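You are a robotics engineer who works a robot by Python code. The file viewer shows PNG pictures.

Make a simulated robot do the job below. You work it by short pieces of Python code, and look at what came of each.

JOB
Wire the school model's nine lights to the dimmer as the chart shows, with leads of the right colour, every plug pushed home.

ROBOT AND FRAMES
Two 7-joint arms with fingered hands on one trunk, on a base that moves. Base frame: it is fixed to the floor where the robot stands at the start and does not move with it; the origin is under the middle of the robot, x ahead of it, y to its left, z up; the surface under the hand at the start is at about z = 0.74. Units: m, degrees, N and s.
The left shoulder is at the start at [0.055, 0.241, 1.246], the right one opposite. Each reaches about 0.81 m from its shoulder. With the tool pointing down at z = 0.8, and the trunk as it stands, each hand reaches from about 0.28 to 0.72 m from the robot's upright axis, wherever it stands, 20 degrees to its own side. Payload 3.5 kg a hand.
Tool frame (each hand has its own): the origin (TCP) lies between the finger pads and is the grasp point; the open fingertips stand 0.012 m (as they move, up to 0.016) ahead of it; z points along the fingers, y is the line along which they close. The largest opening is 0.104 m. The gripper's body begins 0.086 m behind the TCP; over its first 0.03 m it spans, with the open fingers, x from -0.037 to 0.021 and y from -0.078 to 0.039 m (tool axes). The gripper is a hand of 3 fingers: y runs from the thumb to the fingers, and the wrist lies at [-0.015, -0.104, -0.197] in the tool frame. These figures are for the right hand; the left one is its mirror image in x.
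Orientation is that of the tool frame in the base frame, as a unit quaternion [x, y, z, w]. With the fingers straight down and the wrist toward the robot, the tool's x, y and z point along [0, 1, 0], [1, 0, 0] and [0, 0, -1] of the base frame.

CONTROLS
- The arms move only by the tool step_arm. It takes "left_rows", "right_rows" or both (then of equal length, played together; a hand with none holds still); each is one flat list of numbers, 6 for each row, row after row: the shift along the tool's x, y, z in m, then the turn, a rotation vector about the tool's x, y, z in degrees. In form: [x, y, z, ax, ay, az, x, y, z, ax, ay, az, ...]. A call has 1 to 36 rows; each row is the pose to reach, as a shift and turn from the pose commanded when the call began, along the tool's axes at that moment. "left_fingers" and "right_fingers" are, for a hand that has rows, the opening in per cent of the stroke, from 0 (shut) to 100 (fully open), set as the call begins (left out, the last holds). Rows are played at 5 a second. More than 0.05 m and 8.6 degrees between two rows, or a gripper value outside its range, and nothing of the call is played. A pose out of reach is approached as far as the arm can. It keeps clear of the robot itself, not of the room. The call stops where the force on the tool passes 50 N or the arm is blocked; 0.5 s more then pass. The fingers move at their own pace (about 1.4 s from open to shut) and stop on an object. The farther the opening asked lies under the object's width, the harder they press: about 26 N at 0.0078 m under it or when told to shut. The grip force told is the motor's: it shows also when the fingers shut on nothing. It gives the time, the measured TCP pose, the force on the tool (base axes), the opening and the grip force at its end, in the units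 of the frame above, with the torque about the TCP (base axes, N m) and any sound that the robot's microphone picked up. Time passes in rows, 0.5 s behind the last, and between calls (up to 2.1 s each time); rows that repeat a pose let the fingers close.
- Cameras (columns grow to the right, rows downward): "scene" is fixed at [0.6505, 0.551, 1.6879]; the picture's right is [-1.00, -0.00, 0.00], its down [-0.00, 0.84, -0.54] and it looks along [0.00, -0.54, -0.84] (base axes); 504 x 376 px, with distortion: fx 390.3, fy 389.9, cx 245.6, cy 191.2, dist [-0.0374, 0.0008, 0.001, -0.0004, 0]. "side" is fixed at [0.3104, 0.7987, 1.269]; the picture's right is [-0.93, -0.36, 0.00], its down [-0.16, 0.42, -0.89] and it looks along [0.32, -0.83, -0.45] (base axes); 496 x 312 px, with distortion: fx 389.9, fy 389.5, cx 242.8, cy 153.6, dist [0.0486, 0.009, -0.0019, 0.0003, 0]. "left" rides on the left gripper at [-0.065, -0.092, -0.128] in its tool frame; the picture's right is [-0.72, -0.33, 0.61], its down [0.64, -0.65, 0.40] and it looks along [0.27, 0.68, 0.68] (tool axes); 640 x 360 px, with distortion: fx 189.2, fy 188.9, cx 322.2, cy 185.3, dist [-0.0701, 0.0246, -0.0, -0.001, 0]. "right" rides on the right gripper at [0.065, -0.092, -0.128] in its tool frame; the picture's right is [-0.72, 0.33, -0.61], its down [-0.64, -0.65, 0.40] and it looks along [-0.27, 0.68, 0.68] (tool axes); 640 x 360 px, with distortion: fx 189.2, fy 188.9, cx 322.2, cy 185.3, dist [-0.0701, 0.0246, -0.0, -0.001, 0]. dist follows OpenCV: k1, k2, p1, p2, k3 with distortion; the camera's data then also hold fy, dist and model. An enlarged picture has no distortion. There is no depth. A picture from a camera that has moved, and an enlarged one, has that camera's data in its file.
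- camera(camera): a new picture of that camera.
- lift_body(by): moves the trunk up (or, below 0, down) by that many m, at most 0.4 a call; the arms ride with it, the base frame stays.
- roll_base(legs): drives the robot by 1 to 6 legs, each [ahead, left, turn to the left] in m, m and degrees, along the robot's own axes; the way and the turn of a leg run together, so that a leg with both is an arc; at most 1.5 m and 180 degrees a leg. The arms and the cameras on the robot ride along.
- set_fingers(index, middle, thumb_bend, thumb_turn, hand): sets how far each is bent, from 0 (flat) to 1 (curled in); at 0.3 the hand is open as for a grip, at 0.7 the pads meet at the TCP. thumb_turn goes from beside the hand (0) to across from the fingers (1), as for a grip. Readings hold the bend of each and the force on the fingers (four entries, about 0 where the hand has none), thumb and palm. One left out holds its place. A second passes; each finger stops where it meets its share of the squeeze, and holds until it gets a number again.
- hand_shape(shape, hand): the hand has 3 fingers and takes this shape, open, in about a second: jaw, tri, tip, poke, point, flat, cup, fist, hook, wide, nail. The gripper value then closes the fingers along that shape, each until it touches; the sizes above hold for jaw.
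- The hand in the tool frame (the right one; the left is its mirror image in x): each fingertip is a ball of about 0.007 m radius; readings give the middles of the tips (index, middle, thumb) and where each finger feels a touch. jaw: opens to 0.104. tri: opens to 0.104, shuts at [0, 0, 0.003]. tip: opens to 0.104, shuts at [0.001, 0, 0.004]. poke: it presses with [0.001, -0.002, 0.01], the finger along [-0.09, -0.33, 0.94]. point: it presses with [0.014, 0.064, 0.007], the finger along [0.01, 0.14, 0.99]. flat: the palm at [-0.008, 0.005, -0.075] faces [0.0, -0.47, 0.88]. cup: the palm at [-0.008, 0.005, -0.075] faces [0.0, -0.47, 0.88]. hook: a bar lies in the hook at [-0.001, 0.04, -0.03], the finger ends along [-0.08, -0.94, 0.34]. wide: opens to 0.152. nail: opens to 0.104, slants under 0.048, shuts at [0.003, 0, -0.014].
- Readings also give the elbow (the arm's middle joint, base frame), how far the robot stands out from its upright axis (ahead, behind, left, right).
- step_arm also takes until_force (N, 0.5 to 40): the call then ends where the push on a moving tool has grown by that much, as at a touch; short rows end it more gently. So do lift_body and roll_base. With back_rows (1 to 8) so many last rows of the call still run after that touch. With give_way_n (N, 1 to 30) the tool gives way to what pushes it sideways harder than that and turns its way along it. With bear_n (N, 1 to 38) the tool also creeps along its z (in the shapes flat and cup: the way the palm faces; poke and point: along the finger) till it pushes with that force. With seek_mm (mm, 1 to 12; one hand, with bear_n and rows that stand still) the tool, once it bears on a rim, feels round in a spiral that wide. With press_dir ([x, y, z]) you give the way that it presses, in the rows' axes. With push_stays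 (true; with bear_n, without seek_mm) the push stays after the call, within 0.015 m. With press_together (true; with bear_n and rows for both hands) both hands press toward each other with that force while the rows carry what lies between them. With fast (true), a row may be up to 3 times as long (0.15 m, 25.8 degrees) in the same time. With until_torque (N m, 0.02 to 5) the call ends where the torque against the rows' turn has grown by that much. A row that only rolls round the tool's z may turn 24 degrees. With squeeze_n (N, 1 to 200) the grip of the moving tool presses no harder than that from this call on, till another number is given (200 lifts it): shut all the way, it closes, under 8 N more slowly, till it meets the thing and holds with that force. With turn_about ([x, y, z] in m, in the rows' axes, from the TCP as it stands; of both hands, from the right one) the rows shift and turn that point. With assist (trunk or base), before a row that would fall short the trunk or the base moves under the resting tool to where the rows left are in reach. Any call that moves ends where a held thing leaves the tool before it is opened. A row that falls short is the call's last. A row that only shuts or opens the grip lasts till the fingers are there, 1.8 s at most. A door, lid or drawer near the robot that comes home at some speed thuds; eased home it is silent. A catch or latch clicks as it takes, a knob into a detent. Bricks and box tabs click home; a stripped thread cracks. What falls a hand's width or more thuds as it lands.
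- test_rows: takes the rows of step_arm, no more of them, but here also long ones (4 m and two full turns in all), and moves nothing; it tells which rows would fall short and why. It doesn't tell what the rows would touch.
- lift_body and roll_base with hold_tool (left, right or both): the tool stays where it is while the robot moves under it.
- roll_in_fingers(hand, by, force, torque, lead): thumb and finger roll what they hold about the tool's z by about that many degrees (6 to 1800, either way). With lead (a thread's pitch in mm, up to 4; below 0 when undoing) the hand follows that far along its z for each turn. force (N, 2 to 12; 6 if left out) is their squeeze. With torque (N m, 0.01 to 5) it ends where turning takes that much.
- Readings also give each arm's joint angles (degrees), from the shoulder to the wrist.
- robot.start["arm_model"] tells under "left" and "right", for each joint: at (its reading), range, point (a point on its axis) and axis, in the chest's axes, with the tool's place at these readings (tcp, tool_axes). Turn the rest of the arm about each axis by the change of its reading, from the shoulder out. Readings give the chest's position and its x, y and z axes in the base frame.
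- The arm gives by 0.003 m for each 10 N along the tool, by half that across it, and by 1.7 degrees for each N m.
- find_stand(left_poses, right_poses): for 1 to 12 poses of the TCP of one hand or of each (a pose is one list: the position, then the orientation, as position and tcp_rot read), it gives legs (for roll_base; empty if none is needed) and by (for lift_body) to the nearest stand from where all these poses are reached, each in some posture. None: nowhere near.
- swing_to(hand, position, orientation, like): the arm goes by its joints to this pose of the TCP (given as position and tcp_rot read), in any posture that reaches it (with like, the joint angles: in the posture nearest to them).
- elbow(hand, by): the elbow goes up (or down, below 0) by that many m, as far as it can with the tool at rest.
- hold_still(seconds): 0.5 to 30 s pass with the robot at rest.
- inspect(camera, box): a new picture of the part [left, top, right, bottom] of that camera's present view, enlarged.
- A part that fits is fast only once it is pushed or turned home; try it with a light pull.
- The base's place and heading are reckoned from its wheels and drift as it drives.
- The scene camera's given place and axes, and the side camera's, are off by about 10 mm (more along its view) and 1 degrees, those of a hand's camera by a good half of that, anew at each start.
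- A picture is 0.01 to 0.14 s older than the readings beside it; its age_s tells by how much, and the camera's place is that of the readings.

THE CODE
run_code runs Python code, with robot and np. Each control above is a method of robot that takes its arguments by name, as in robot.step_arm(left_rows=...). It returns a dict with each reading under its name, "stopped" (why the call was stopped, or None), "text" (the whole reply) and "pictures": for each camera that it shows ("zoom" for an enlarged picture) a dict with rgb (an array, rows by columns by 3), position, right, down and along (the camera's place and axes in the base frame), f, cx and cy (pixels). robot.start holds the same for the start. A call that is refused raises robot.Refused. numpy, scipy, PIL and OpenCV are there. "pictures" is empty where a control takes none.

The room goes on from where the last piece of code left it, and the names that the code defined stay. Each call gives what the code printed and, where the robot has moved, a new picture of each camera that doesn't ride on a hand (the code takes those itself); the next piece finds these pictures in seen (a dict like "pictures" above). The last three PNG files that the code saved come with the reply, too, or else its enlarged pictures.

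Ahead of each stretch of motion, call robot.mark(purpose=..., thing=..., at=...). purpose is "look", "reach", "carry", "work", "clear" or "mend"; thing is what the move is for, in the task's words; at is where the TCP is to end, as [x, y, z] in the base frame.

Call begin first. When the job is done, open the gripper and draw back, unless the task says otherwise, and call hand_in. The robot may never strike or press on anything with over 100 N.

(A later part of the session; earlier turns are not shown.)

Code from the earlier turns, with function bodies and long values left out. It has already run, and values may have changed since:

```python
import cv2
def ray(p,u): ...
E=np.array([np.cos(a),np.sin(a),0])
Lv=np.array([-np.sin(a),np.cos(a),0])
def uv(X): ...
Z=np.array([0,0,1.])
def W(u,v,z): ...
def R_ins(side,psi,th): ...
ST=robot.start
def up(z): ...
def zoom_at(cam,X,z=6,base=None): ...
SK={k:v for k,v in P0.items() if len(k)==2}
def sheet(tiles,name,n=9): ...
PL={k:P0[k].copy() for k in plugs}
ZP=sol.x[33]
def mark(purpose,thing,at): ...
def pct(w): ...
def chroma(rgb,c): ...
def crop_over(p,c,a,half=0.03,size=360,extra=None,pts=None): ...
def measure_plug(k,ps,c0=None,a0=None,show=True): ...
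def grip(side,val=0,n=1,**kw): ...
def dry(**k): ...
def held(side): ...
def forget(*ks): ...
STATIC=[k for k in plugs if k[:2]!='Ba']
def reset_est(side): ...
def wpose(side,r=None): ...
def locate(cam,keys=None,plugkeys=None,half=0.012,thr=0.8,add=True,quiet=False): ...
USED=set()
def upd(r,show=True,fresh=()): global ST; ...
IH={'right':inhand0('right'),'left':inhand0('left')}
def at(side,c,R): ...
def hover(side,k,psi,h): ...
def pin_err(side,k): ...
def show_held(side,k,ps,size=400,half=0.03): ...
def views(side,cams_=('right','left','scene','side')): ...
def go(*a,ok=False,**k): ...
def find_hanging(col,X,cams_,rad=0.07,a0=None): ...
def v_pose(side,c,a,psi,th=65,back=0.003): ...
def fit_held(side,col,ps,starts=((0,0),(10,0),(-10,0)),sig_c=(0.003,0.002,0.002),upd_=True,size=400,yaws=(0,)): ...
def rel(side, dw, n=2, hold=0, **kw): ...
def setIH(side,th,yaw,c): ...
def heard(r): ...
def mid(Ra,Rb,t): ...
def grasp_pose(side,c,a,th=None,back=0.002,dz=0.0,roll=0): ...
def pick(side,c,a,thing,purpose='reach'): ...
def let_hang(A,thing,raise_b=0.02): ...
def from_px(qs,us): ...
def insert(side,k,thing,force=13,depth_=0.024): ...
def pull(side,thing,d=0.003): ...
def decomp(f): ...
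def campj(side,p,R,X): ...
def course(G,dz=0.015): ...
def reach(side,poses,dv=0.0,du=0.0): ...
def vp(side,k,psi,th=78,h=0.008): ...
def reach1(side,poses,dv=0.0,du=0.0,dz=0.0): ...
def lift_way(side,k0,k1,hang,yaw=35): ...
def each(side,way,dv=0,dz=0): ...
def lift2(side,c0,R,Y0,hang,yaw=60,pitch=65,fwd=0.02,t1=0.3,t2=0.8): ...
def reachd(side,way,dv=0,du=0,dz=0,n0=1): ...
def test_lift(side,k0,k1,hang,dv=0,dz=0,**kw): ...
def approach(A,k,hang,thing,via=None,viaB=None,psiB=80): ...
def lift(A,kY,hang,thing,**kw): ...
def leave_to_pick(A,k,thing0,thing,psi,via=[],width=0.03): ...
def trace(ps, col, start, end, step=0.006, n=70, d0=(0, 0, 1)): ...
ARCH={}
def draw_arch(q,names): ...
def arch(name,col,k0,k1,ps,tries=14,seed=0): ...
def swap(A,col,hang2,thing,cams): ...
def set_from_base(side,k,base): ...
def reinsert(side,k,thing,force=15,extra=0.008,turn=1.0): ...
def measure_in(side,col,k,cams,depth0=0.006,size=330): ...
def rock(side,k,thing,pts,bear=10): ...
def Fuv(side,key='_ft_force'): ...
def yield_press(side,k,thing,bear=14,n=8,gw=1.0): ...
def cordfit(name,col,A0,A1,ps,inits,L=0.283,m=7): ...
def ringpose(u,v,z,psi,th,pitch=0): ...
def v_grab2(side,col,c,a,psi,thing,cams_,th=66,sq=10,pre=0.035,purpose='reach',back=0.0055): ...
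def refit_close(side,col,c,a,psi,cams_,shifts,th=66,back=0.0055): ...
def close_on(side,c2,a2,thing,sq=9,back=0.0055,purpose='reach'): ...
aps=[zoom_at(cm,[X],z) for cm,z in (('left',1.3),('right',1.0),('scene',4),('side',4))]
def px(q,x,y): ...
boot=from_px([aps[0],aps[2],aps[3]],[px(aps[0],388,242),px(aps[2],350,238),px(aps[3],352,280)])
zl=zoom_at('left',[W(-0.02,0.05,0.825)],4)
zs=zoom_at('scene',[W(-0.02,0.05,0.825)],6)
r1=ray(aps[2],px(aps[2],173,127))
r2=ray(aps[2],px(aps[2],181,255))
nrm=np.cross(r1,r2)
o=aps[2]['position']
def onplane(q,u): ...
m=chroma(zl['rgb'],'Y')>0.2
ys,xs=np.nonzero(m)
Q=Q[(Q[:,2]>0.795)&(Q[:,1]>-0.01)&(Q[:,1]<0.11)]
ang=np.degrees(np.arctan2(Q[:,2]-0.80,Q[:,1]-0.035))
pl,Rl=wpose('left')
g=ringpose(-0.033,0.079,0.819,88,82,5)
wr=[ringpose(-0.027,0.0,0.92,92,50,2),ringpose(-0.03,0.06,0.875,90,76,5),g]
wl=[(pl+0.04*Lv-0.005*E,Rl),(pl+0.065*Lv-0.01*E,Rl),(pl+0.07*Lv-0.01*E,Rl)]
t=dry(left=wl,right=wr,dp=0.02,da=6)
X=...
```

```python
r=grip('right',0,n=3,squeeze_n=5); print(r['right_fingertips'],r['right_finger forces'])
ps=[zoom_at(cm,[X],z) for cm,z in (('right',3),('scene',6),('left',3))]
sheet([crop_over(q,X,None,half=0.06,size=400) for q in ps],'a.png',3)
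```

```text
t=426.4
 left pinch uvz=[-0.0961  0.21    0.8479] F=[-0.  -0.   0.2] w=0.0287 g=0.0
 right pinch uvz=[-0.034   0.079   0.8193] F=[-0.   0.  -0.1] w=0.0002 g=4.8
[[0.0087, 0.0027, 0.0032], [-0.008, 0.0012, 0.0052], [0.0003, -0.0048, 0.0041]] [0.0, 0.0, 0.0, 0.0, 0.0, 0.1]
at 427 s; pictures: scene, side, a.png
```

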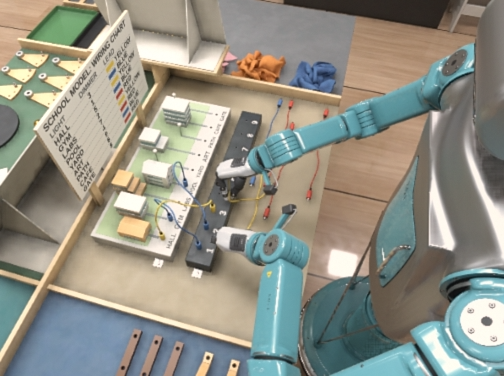

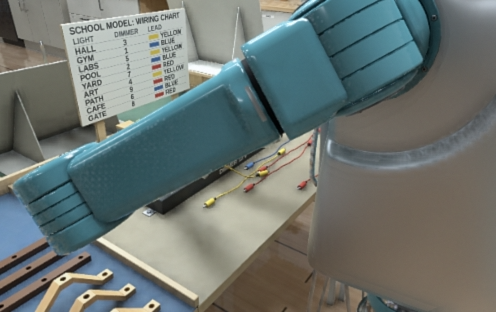

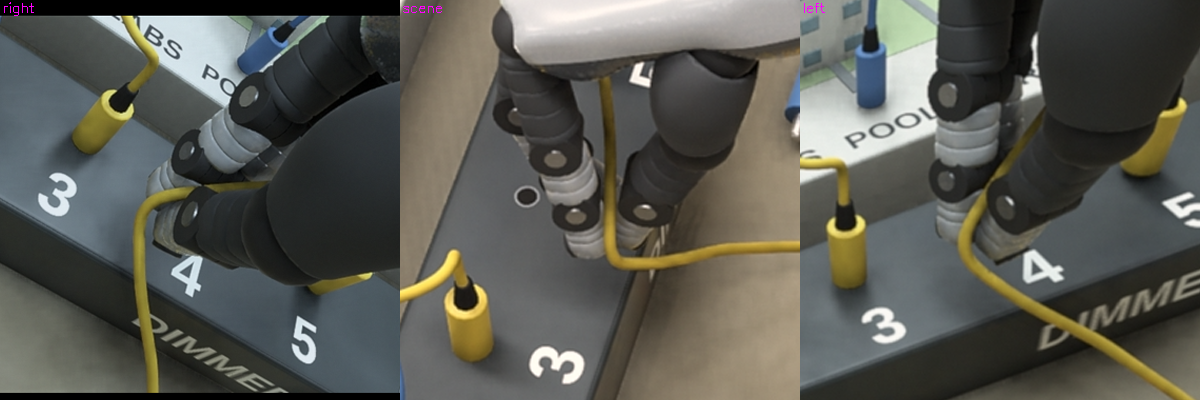

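```python
wr=[ringpose(-0.046,0.083,0.87,92,62,2),ringpose(-0.058,0.06,0.913,96,42),ringpose(-0.06,0.025,0.936,98,26)]
print(dry(right=wr,dp=0.007,da=3))
mark('mend','yellow cord for LABS',wr[-1][0])
r=go(right=wr,dp=0.007,da=3,until_force=2.3)
cH,aH,tl=find_hanging('Y',W(-0.07,0.06,0.81),['left','scene','right'],rad=0.04)
print('tip',uv(cH+aH*0.0229),'F',Fuv('right'))
sheet(tl,'a.png',3)
```

```text
21 rows: every row is in reach
t=432.3
 left pinch uvz=[-0.0961  0.21    0.8479] F=[-0.3 -0.7 -0.3] w=0.0287 g=0.0
 right pinch uvz=[-0.0595  0.0498  0.9223] F=[ 1.9  0.5 -1.5] w=0.0002 g=5.4
  >> stopped in row 19 (right hand): the force on the tool changed by as much as was asked; the commanded pose now lies on the row's line, as far along as the tool got
plug at [-0.07    0.066   0.7792] axis [ 0.36 -0.17 -0.92] [59, 79, 69] 0.67 [0.08 0.09 0.18 0.44 0.33]
tip [-0.0618  0.0622  0.7581] F [ 1.9  0.5 -1.5]
at 432 s; pictures: scene, side, a.png
```

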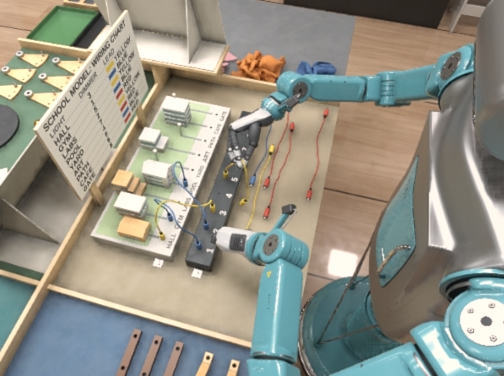

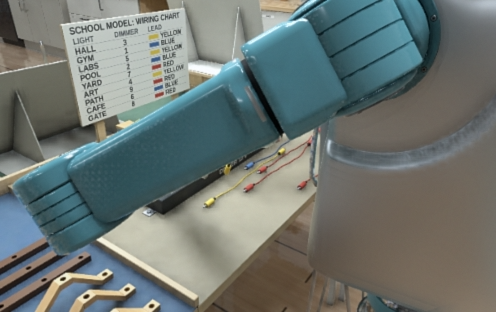

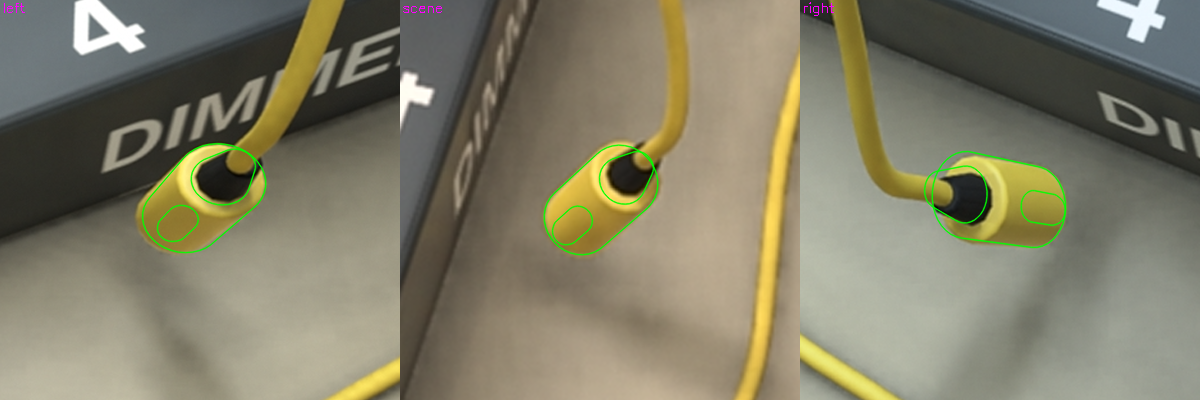

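```python
pl,Rl=wpose('left')
wr=[ringpose(-0.048,0.018,0.934,98,24)]
gL=v_pose('left',W(-0.06,0.045,0.797),aH,-86,66)
wl=[(gL[0]+0.085*Lv+up(0.02),mid(Rl,gL[1],0.8))]
mark('mend','yellow plug for LABS',wl[-1][0])
r=go(right=wr,left=wl,dp=0.012,da=3)
locate('left'); locate('right')
cH,aH,tl=find_hanging('Y',W(-0.06,0.045,0.797),['left','scene','right'],rad=0.04)
print('tip',uv(cH+aH*0.0229),'F',Fuv('right'))
sheet(tl,'a.png',3)
```

```text
t=434.3
 left pinch uvz=[-0.0612  0.1303  0.8196] F=[-0.9 -0.2 -0.4] w=0.0287 g=0.0
 right pinch uvz=[-0.0483  0.018   0.9341] F=[-0.4 -0.5  0. ] w=0.0002 g=5.0
left located by D4 D6 D7 M5 M6 D8 M7 D9 M8 M9 | res 0.41 tcp shift [-0.2  0.1 -0.8] turn [ 0.1  -0.03  0.1 ]
right located by D6 D4 | res 0.15 tcp shift [ 0.5 -0.9 -0.1] turn [-0.05 -0.    0.02]
plug at [-0.0566  0.038   0.792 ] axis [ 0.4  -0.07 -0.91] [71, 77, 83] 0.55 [0.08 0.08 0.15 0.41 0.34]
tip [-0.0475  0.0364  0.771 ] F [-0.4 -0.5  0. ]
at 435 s; pictures: scene, side, a.png
```

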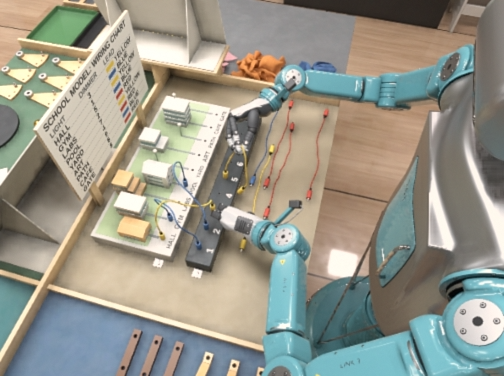

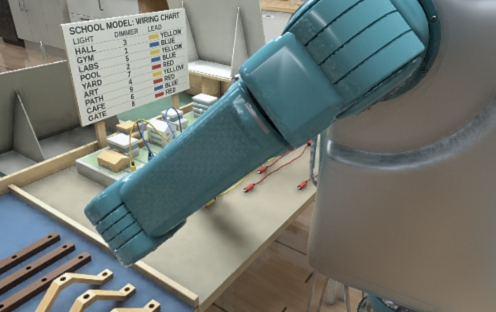

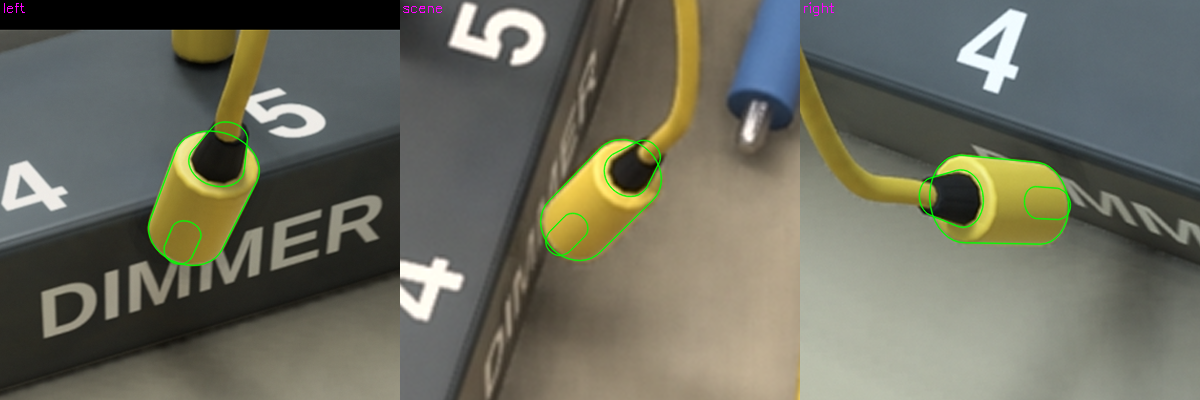

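```python
ok,c2,a2,tl=v_grab2('left','Y',cH,aH,-86,'yellow plug for LABS',['left','right'],purpose='mend',sq=10,back=0.003)
if ok:
    ps=[zoom_at(cm,[held('left')[0]],6) for cm in ('left','right')]
    tl+=fit_held('left','Y',ps,starts=((0,0),(6,0),(-6,0)),yaws=(0,-5,5),sig_c=(0.002,0.0015,0.0015),size=300)
sheet(tl,'a.png',4)
```

```text
in tool [1.2 0.8 8.2] [66.5  0.2] [47, 80] 0.46 off [1.1 1.4 0.8]
[[-0.0096, 0.0062, 0.0044], [0.0094, 0.0087, 0.0038], [-0.0004, -0.0099, 0.0017]] [3.0, 3.6, 0.0, 0.0, 6.1, 0.1] 0.005
left in hand c [0.1 2.8 7. ] theta,yaw [79.5 -7.9] pinch from front 16.0 [35, 51] 0.53 [0.25 0.09 0.13 0.54 0.66] | tilt u,v [ 15.2 -18.5]
at 438 s; pictures: scene, side, a.png
```

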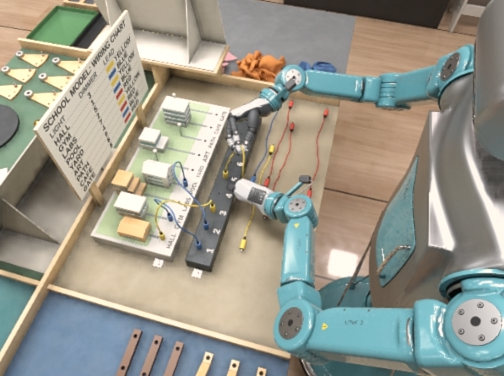

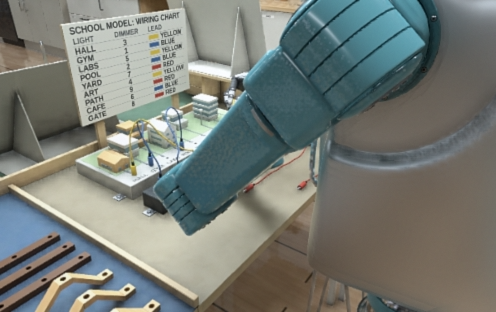

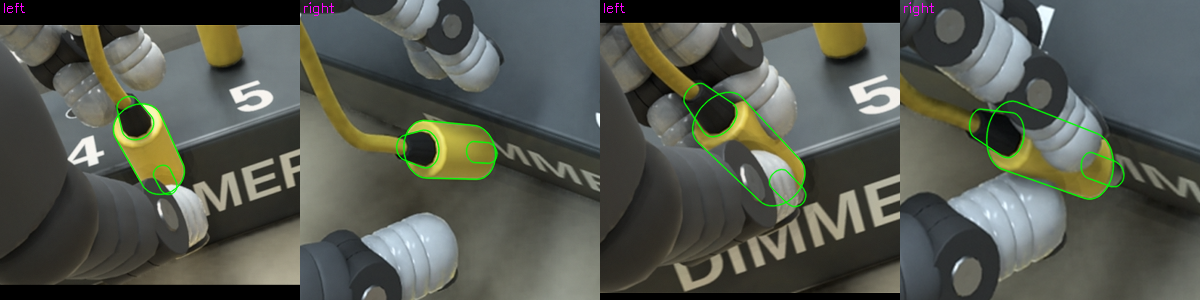

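```python
pr,Rr=wpose('right')
mark('clear','yellow cord for LABS',pr-Rr[:,2]*0.05)
r=go(right=[(pr-0.003*Z,Rr),(pr-0.004*Z-Rr[:,2]*0.012,Rr)],dp=0.006,rf=pct(0.036),hold=1)
print(ST['left_fingertips'],ST['left_finger forces'])
X=W(-0.045,0.015,0.92)
ps=[zoom_at(cm,[X],z) for cm,z in (('right',2),('scene',6),('left',2))]
sheet([crop_over(q,X,None,half=0.08,size=400) for q in ps],'a.png',3)
```

```text
t=439.3
 left pinch uvz=[-0.0577  0.0359  0.795 ] F=[0.2 0.3 0.3] w=0.0023 g=9.6
 right pinch uvz=[-0.0466  0.0064  0.9348] F=[ 0.8  0.2 -0.2] w=0.0334 g=0.1
  >> left_touch: [[-0.0074, 0.0038, 0.0042], [0.0049, 0.0043, 0.0072], [-0.0013, -0.0037, 0.0029]]
[[-0.0094, 0.0051, 0.0038], [0.0087, 0.0073, 0.0038], [-0.0004, -0.0099, 0.0017]] [6.3, 6.1, 0.0, 0.0, 8.4, 0.0]
at 439 s; pictures: scene, side, a.png
```

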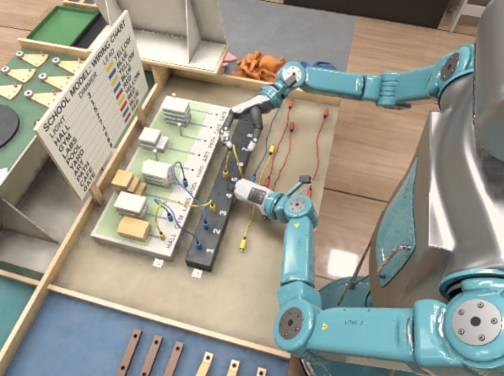

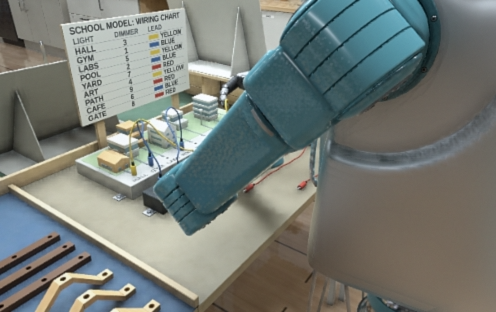

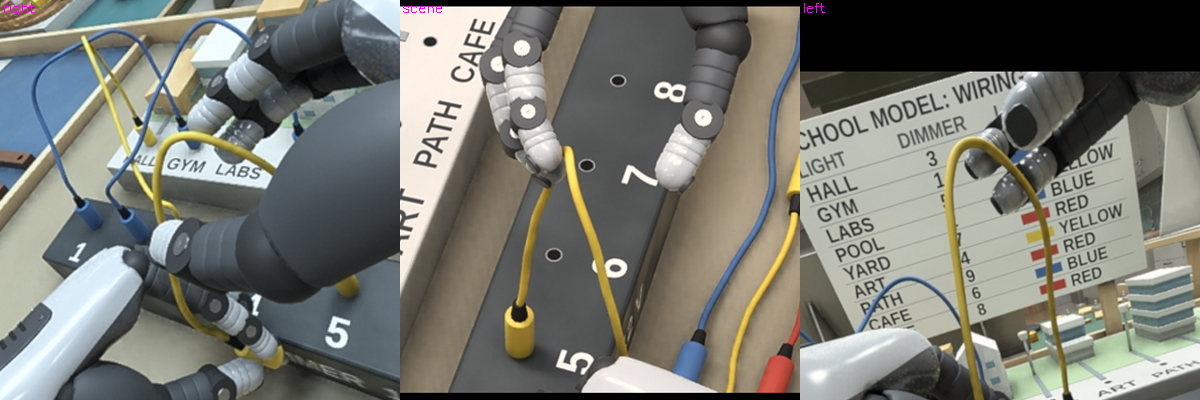

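```python
pr,Rr=wpose('right')
RW=R_ins('right',80,62); waitR=(W(-0.01,-0.14,0.87),RW)
wr=[(pr+Rr[:,1]*0.018-Rr[:,2]*0.008,Rr),(pr+Rr[:,1]*0.03-Rr[:,2]*0.04,Rr),(W(-0.015,-0.10,0.925),mid(Rr,RW,0.5)),waitR]
mark('clear','yellow cord for LABS',waitR[0])
go(right=wr,dp=0.018)
locate('right'); locate('left')
print(ST['left_fingertips'],ST['left_finger forces'])
X=W(0.02,0.07,0.85)
aps=[zoom_at(cm,[X],z) for cm,z in (('right',2),('scene',3.5),('left',1.2))]
cordfit('Bc','B',SK['D2']+up(0.035),SK['M4']+up(0.035),aps,[ARCH['Bc'][5:-5:5]])
sheet([draw_arch(q,['Bc']) for q in aps],'a.png',3)
```

```text
t=442.2
 left pinch uvz=[-0.0577  0.0359  0.795 ] F=[0.4 0.5 0.3] w=0.0023 g=10.0
 right pinch uvz=[-0.0101 -0.1385  0.8663] F=[ 0.4  0.6 -0.2] w=0.0334 g=0.0
  >> left_touch: [[-0.0068, 0.0038, 0.0041], [0.0049, 0.0041, 0.0068], [-0.0013, -0.0047, 0.0033]]
right located by D6 M7 D4 M6 M5 M3 | res 0.29 tcp shift [0.2 1.  0.1] turn [ 0.06  0.04 -0.07]
left located by D6 D7 D8 M5 M6 D9 M7 M8 M9 | res 0.32 tcp shift [ 0.1 -0.2 -0.2] turn [-0.07  0.    0.  ]
[[-0.0094, 0.0051, 0.0038], [0.0088, 0.0065, 0.0037], [-0.0004, -0.0099, 0.0017]] [6.6, 6.8, 0.0, 0.1, 8.5, 0.1]
Bc cost 627 len 0.288 [(0.0, 0.164, 0.838), (0.017, 0.149, 0.854), (0.039, 0.134, 0.87), (0.062, 0.126, 0.888), (0.083, 0.116, 0.899), (0.096, 0.098, 0.911), (0.099, 0.074, 0.905), (0.097, 0.057, 0.88), (0.098, 0.054, 0.848), (0.097, 0.056, 0.814)]
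at 442 s; pictures: scene, side, a.png
```

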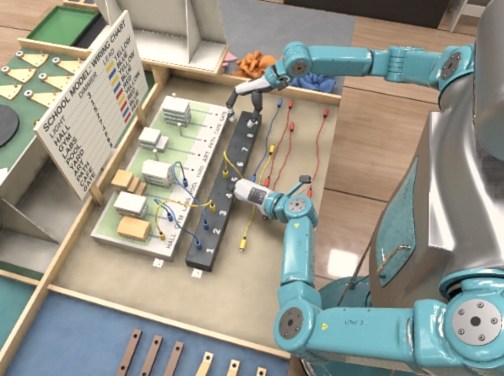

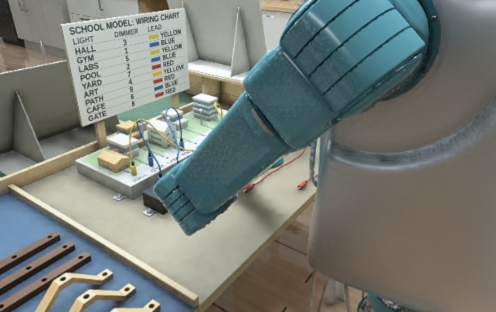

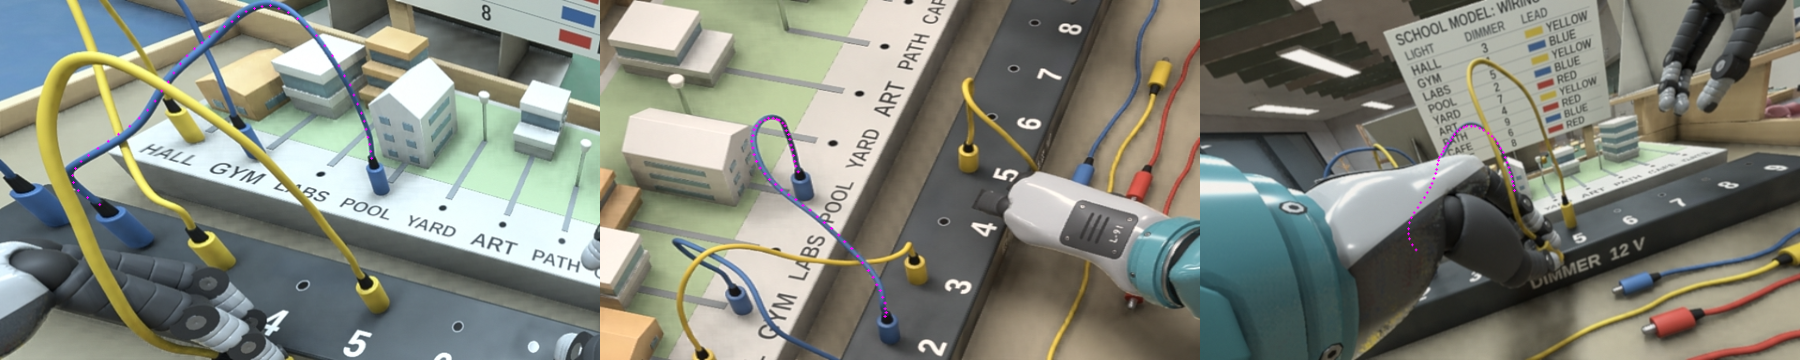

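```python
pl,Rl=wpose('left')
setIH('left',83,-8,[0.1,3.0,6.8])
hl=hover('left','M3',-76,0.009)
wl=[at('left',W(-0.06,0.058,0.835),mid(Rl,hl[1],0.3)),at('left',W(-0.04,0.10,0.89),mid(Rl,hl[1],0.7)),at('left',W(0.02,0.133,0.917),hl[1]),at('left',W(0.075,0.142,0.917),hl[1]),at('left',W(0.113,0.136,0.89),hl[1]),at('left',W(0.106,0.119,0.84),hl[1]),hl]
t=dry(left=wl,dp=0.018,da=6); print(t)
if 'every row' in t:
    mark('mend','yellow plug to LABS socket',hl[0])
    go(left=wl,dp=0.018,da=6)
    locate('left'); locate('right')
    P=views('left')
    tl=fit_held('left','Y',[P['left'],P['right'],P['scene'],P['side']],starts=((0,0),(5,0),(-5,0)),yaws=(0,-5),sig_c=(0.002,0.001,0.001))
    pin_err('left','M3')
    X=W(0.06,0.09,0.86)
    sheet(show_held('left','M3',[P['left'],P['right'],P['scene'],P['side']],size=330,half=0.035)+[crop_over(zoom_at(cm,[X],z),X,None,half=0.12,size=330) for cm,z in (('left',1.0),('right',2),('scene',4),('side',4))],'a.png',4)
```

```text
22 rows: every row is in reach
t=447.0
 left pinch uvz=[0.0935 0.1111 0.8153] F=[-0.8 -0.9  0. ] w=0.0022 g=10.0
 right pinch uvz=[-0.0099 -0.1375  0.8664] F=[ 0.1 -0.4  0.5] w=0.0334 g=0.0
  >> left_touch: [[-0.0082, 0.0039, 0.0042], [0.005, 0.0046, 0.0055], [-0.001, -0.0031, 0.0035]]
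left located by M5 M3 | res 0.16 tcp shift [1.  0.3 0.1] turn [-0.04 -0.01  0.05]
right located by D6 M7 D4 M6 M5 M3 | res 0.36 tcp shift [ 0.3 -0.5  0.2] turn [-0.16  0.01  0.03]
left in hand c [-0.9  2.9  6.8] theta,yaw [83.4 -8.3] pinch from front 15.6 [24, 39, 40, 44] 0.63 [0.12 0.11 0.09 0.65 0.55] | tilt u,v [ 0.  -0.5]
left M3 pin tip - socket (u,v,z) mm [ 1.1 -1.2 10.2] tilt [ 0.  -0.5]
at 447 s; pictures: scene, side, a.png
```

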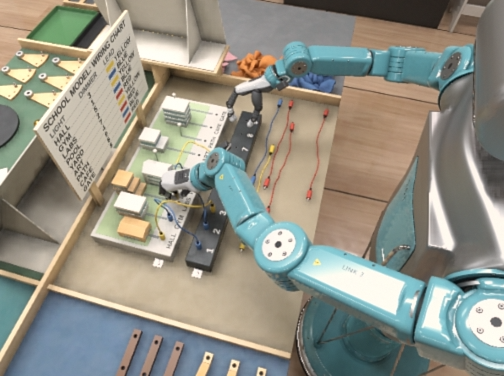

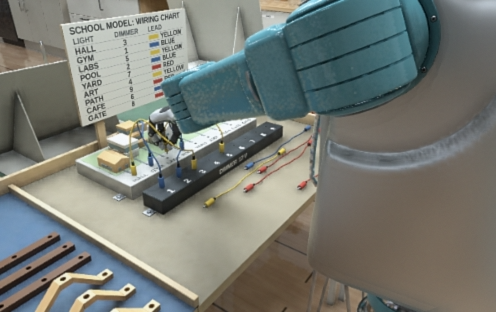

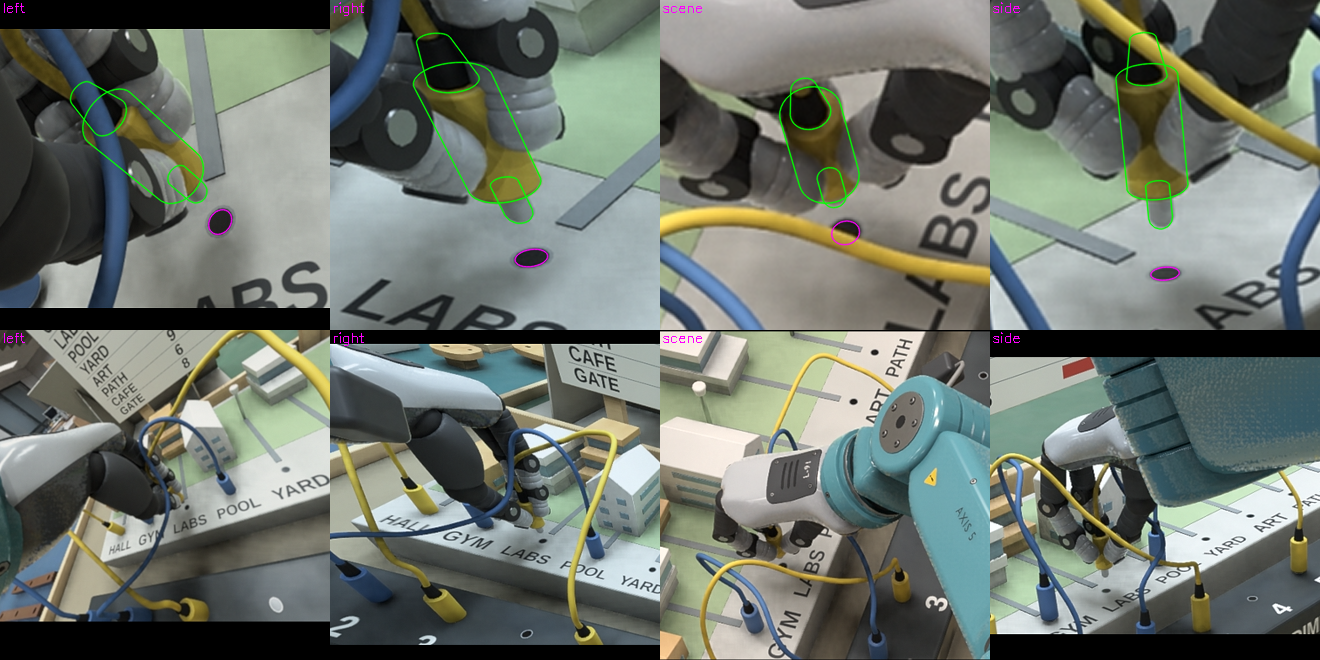

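```python
def pull2(side,thing):
    Fz=Fuv(side)[2]; d=0.003+0.0007*max(Fz,0)
    mark('work',thing,wpose(side)[0]+up(0.002))
    r=rel(side,up(d),n=2,hold=2); upd(r,False); reset_est(side); F=Fuv(side,'_mean force'); print('pull',F,heard(r))
    if F[2]>-1.5 and not heard(r):
        r=rel(side,up(0.0025),n=1,hold=2); upd(r,False); reset_est(side); F=Fuv(side,'_mean force'); print('pull',F,heard(r))
    return F[2]
def insert2(side,k,thing,bear=14):
    ok,r=insert(side,k,thing,force=4.5,depth_=0.016)
    if not ok: ok,r=yield_press(side,k,thing,bear=bear,n=7)
    if ok: pull2(side,thing)
    return ok
ok=insert2('left','M3','yellow lead into LABS socket')
c,a,tl=measure_in('left','Y','M3',('left','right','scene','side'),0.009)
sheet(tl,'a.png',4); print(ST['left_touch'],ST['left_fingertips'])
```

```text
M3 depth by reading 4.1 mm F [-1.4  0.3 -0.6] [8.1, 7.4, 0.1, 0.0, 8.0, 0.0] [] stopped in row 8 (left hand): the force on the tool changed 
M3 moved [ 0.1 -0.9 -7. ] turned [ 0.1 -0.2 -0.2] F [-1.5  2.  12.1] [9.4, 10.4, 0.0, 0.1, 10.0, 0.0] ['heard: snap'] None t 450.7
pull [ 0.7 -1.6 -5.8] []
M3 centre [-0.3  0.8 12.9] axis [-0.002 -0.036 -0.999] [22, 48, 27, 48] 0.77 [0.1  0.09 0.12 0.57 0.55]
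left M3 pin tip - socket (u,v,z) mm [  0.1  -0.4 -10. ] tilt [ 0.5 -2.6]
[-1.3  4.   7.4] [86.2 -8.5]
tips [array([ 3. , -6.1, 17.7]), array([-2.5, 10.6, 16.2]), array([-12.7,   0.1,  16.2])]
[[-0.0076, 0.005, 0.0036], [0.0043, 0.0044, 0.0029], [-0.0011, -0.003, 0.0029]] [[-0.0091, 0.006, 0.0037], [0.0085, 0.0046, 0.003], [0.0007, -0.0077, 0.0021]]
at 452 s; pictures: scene, side, a.png
```

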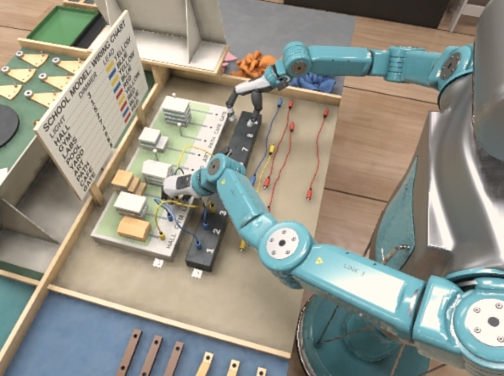

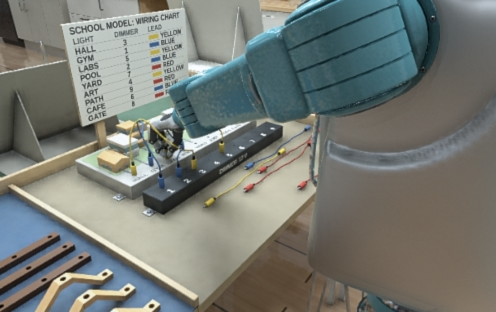

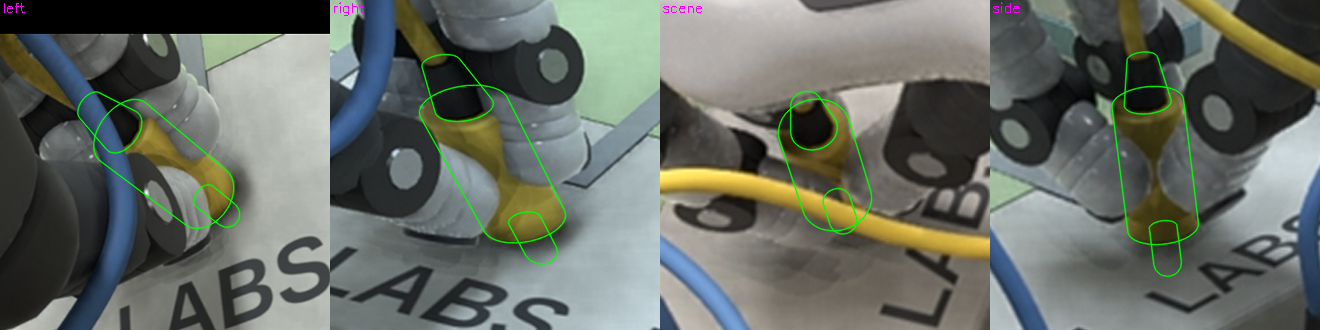

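```python
USED.add('M3')
def pull2(side,thing):
    Fz=Fuv(side)[2]; d=0.002+0.00062*max(Fz,0)
    mark('work',thing,wpose(side)[0]+up(0.002))
    r=rel(side,up(d),n=2,hold=2); upd(r,False); reset_est(side); F=Fuv(side,'_mean force'); print('pull',F,heard(r))
    if F[2]>-1.5 and not heard(r):
        r=rel(side,up(0.0025),n=1,hold=2); upd(r,False); reset_est(side); F=Fuv(side,'_mean force'); print('pull',F,heard(r))
    return F[2]
pl,Rl=wpose('left')
mark('clear','yellow lead in LABS socket',pl+up(0.11))
grip('left',pct(0.028),n=2)
r=go(left=[(pl+up(0.02)+0.003*E+0.003*Lv,Rl),(pl+up(0.045)+0.012*E+0.014*Lv,Rl),(pl+up(0.09)+0.018*E+0.024*Lv,Rl)],dp=0.01,until_force=2.5)
X=W(0.07,0.10,0.87)
sheet([crop_over(zoom_at(cm,[X],z),X,None,half=0.11,size=430) for cm,z in (('right',2),('scene',4),('side',4))],'a.png',3)
```

```text
t=453.6
 left pinch uvz=[0.092  0.1131 0.7955] F=[-0.3  0.  -0.4] w=0.0291 g=0.1
 right pinch uvz=[-0.0096 -0.138   0.8665] F=[0.1 0.  0.2] w=0.0334 g=0.1
t=458.0
 left pinch uvz=[0.1094 0.1373 0.8871] F=[0.  0.7 0. ] w=0.0291 g=0.0
 right pinch uvz=[-0.0096 -0.138   0.8665] F=[-0.2  0.5  0.6] w=0.0334 g=0.0
at 458 s; pictures: scene, side, a.png
```

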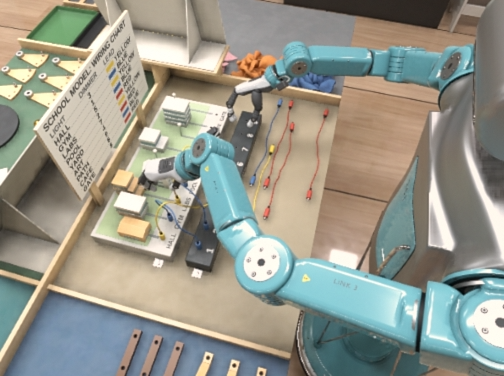

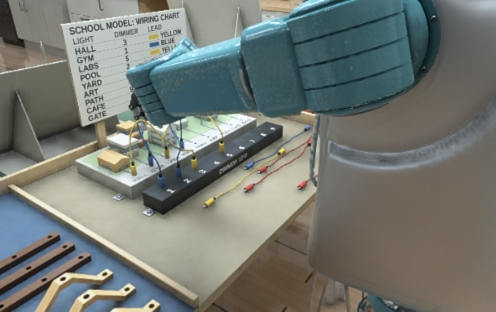

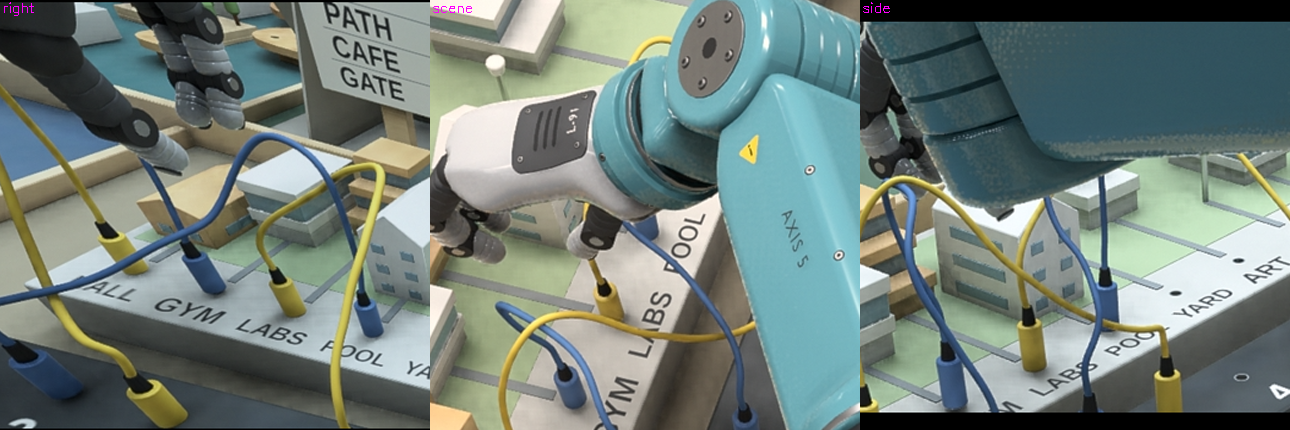

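```python
for yaw in (35,50,65): print(yaw,test_lift('left','YbL','YbR',[-0.115,-0.12,0.805],yaw=yaw,pitch=65))
print([(psi,reach1('right',[vp('right','M6',psi,80,h=0.06),vp('right','M6',psi,80,h=-0.012)])) for psi in (70,85,100,115)])
print([(psi,reach1('left',[vp('left','D4',psi,84,h=0.06),vp('left','D4',psi,84,h=-0.012)])) for psi in (-110,-95,-80,-65)])
pl,Rl=wpose('left'); g=grasp_pose('left',PL['YbL'],Lv); top=(g[0]+up(0.095)-0.035*E,g[1])
wl=[(W(0.10,0.138,0.94),Rl),(W(0.03,0.14,0.965),mid(Rl,g[1],0.2)),(W(-0.08,0.155,0.93),mid(Rl,g[1],0.65)),top]
pr,Rr=wpose('right'); RW=R_ins('right',80,66)
wr=[(pr*0.6+0.4*W(-0.12,-0.2,0.85),mid(Rr,RW,0.4)),(pr*0.4+0.6*W(-0.12,-0.2,0.85),mid(Rr,RW,0.6)),(pr*0.2+0.8*W(-0.12,-0.2,0.85),mid(Rr,RW,0.8)),(W(-0.12,-0.2,0.85),RW)]
print(dry(left=wl,right=wr,dp=0.03))
```

```text
35 x11/14 joint 2 at its 13
50 ok
65 ok
[(70, 'ok'), (85, 'ok'), (100, 'ok'), (115, 'ok')]
[(-110, 'ok'), (-95, 'ok'), (-80, 'ok'), (-65, 'ok')]
12 rows: every row is in reach
at 458 s; pictures: scene, side
```

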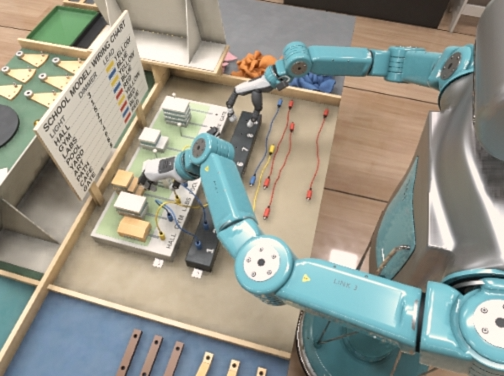

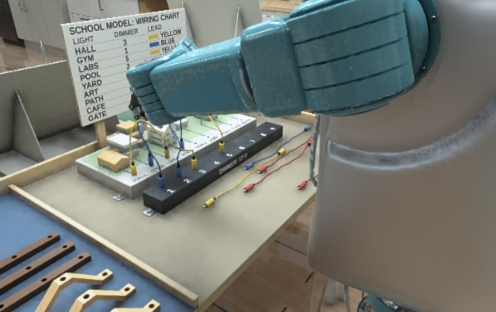

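```python
mark('reach','yellow lead for ART',g[0])
go(left=wl,right=wr,dp=0.03)
hang=[-0.115,-0.12,0.805]
ps=approach('left','YbL',hang,'yellow lead for ART')
c,a,tl=measure_plug('YbL',[ps[0],ps[2]])
print(ST['left_fingertips'],ST['left_bend'])
X=W(0.05,0.03,0.85)
aps=[zoom_at('left',[X],1.3),zoom_at('scene',[X],3.5),zoom_at('right',[X],1.5)]
cordfit('Yc','Y',SK['D5']+up(0.035),SK['M3']+up(0.035),aps,[[W(0.01,-0.005,0.85),W(0.06,-0.015,0.88),W(0.11,0.01,0.885),W(0.115,0.06,0.875),W(0.10,0.10,0.845)]],L=0.287)
sheet(tl+[cv2.resize(draw_arch(q,['Yc']),(360,360)) for q in aps[1:]],'a.png',4)
```

```text
t=460.9
 left pinch uvz=[-0.1321  0.1793  0.8264] F=[0.3 0.2 0. ] w=0.0291 g=0.2
 right pinch uvz=[-0.1196 -0.1989  0.8468] F=[0.1 0.  0.2] w=0.0334 g=0.0
t=463.8
 left pinch uvz=[-0.099   0.1692  0.7749] F=[ 0.5 -0.6  1.1] w=0.0261 g=2.4
 right pinch uvz=[-0.1199 -0.2039  0.8265] F=[ 0.2  0.5 -0.6] w=0.0284 g=0.1
left located by D4 | res 0.02 tcp shift [0.2 0.2 0.5] turn [-0.   -0.01  0.  ]
right located by D8 D7 D6 M8 M9 D4 M7 M6 M5 | res 0.21 tcp shift [ 0.6  0.3 -0.3] turn [ 0.03 -0.02 -0.13]
YbL uvz [-0.0981  0.1711  0.7457] d [ 0.7619 -0.0301 -0.9101] yaw 2.3 [71, 93] 0.49 [0.07 0.11 0.12 0.49 0.5 ]
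[[-0.0018, 0.0181, -0.0138], [0.0088, -0.004, -0.0472], [-0.0024, -0.0214, -0.015]] [0.72, 0.93, 0.5, 1.0]
Yc cost 168 len 0.299 [(-0.0, 0.002, 0.839), (0.017, 0.003, 0.863), (0.037, 0.009, 0.887), (0.057, 0.017, 0.906), (0.087, 0.017, 0.906), (0.102, 0.029, 0.89), (0.106, 0.056, 0.878), (0.105, 0.088, 0.864), (0.101, 0.112, 0.841), (0.097, 0.112, 0.814)]
at 464 s; pictures: scene, side, a.png
```

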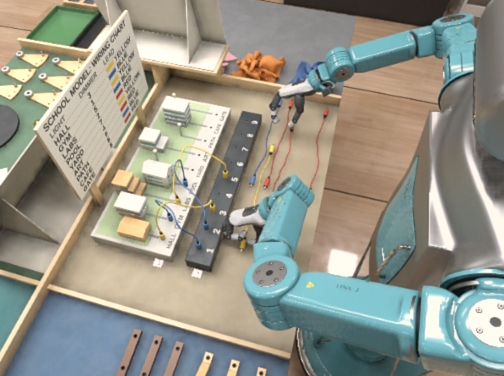

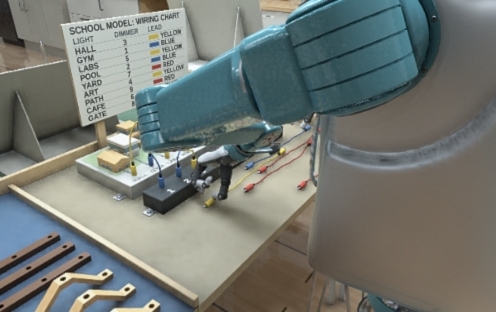

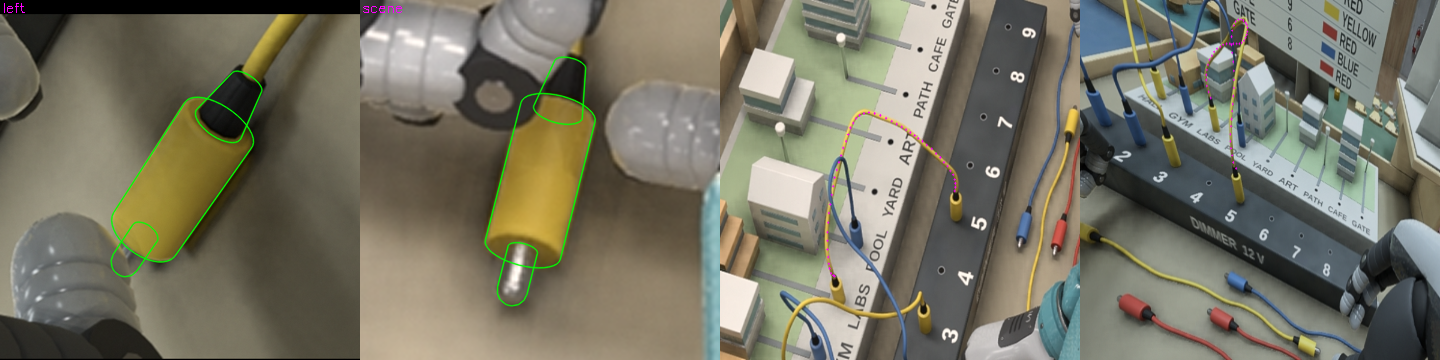

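```python
def pick_checked(A,k,kY,col,c,a,thing):
    r=pick(A,c,a,thing); forget(k,kY)
    for x in (k,kY):
        if x in STATIC: STATIC.remove(x)
    ps=[zoom_at(cm,[held(A)[0]],6) for cm in (A,'scene')]
    tl=fit_held(A,col,ps,size=300)
    good=r[A+'_width']>0.0055 and min(r[A+'_finger forces'][0],r[A+'_finger forces'][4])>2.5 and -0.0135<IH[A][0][2]<-0.006
    print('good',good); return good,tl
good,tl=pick_checked('left','YbL','YbR','Y',c,a,'yellow lead for ART')
if good:
    r=lift('left','YbR',hang,'yellow lead for ART',yaw=55,pitch=65)
    locate('right')
    cH,aH,t2=find_hanging('Y',W(-0.10,-0.135,0.795),['right','scene','side'],rad=0.045)
    tl+=[cv2.resize(x,(300,300)) for x in t2]
sheet(tl,'a.png',5)
```

```text
left touch: True pinch above plug axis 15.1 [[-0.0039, 0.055, -0.0347], None, None] [2.1, 0.1, 0.1, 0.1, 0.1, 0.1]
t=468.0
 left pinch uvz=[-0.0986  0.1691  0.7617] F=[-0.4 -0.1  0.3] w=0.0002 g=5.6
 right pinch uvz=[-0.1193 -0.2036  0.8262] F=[ 0.1  0.1 -0.1] w=0.0284 g=0.1
[[-0.0051, 0.0027, -0.0141], [0.009, -0.0032, -0.0568], [-0.0025, -0.0079, -0.0154]] [0.1, 0.0, 0.0, 0.1, 0.0, 0.0]
lifted 0.0002 [0.0, 0.1, 0.0, 0.0, 0.0, 0.0] None
left in hand c [ -2.5  -1.  -10.5] theta,yaw [22. -0.] pinch from front 14.9 [0, 0] 0.00 [ 3.    2.    2.   17.19 17.19] | tilt u,v [-2. 88.]
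good False
at 469 s; pictures: scene, side, a.png
```

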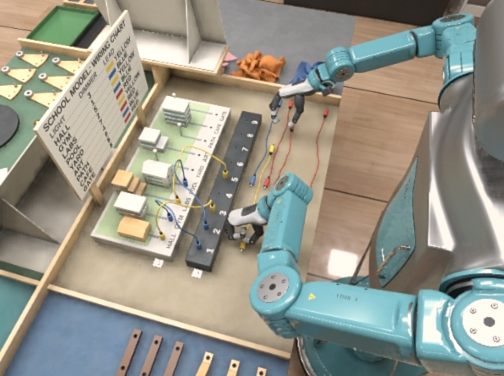

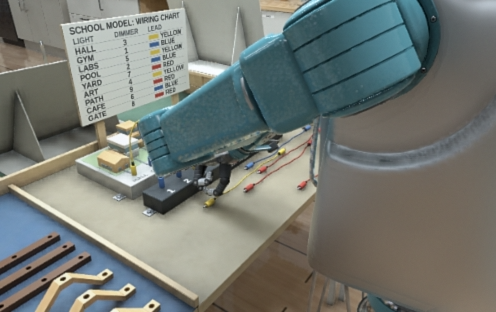

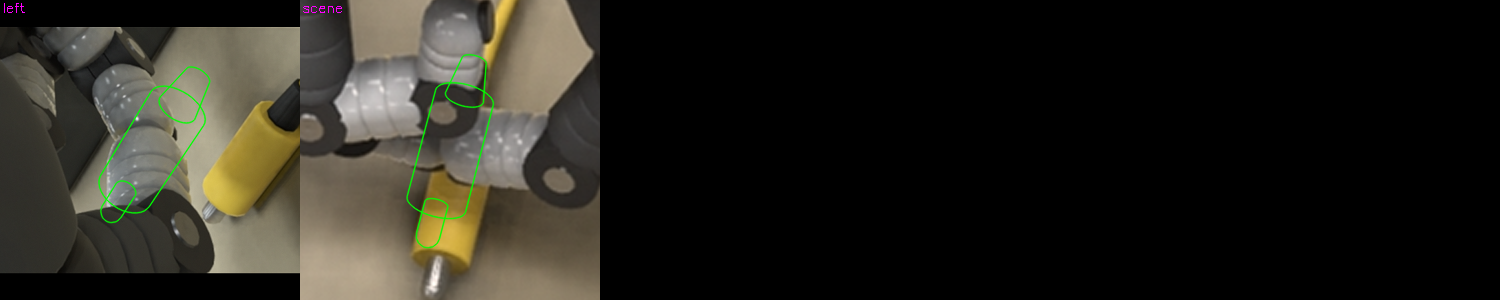

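```python
g=grasp_pose('left',np.r_[c[:2],ZP],a)
mark('mend','yellow lead for ART',g[0]-0.013*E)
w=[(g[0]+up(0.024)-0.002*E,g[1]),(g[0]+up(0.016)-0.004*E,g[1]),(g[0]+up(0.009)-0.008*E,g[1]),(g[0]+up(0.006)-0.0125*E,g[1]),(g[0]+up(0.0055)-0.016*E,g[1])]
r=go(left=w,lf=pct(0.023),dp=0.004,until_force=2.0,test=False)
print(r.get('left_touch'),r['left_fingertips'])
ps=[zoom_at(cm,[c-0.01*E],6) for cm in ('left','scene','side')]
locate('left',quiet=True)
c1,a1,tl=measure_plug('YbL',ps,c0=c-0.01*E,a0=a)
p,R=wpose('left'); print('in tool',np.round(R.T@(c1-p)*1e3,1))
sheet(tl,'a.png',3)
```

```text
t=471.2
 left pinch uvz=[-0.114   0.1691  0.7519] F=[-0.1  0.9  0.1] w=0.0240 g=0.1
 right pinch uvz=[-0.1193 -0.2036  0.8262] F=[-0.1  0.6  0.1] w=0.0284 g=0.1
None [[-0.0022, 0.0193, -0.0144], [0.0092, -0.0036, -0.0477], [-0.0027, -0.0204, -0.0157]]
YbL uvz [-0.1047  0.1711  0.7456] d [-5.8481 -0.0886 -1.0333] yaw 2.5 [93, 35, 82] 0.74 [0.1  0.12 0.1  0.61 0.47]
in tool [-3.6  8.4 -8. ]
at 471 s; pictures: scene, side, a.png
```

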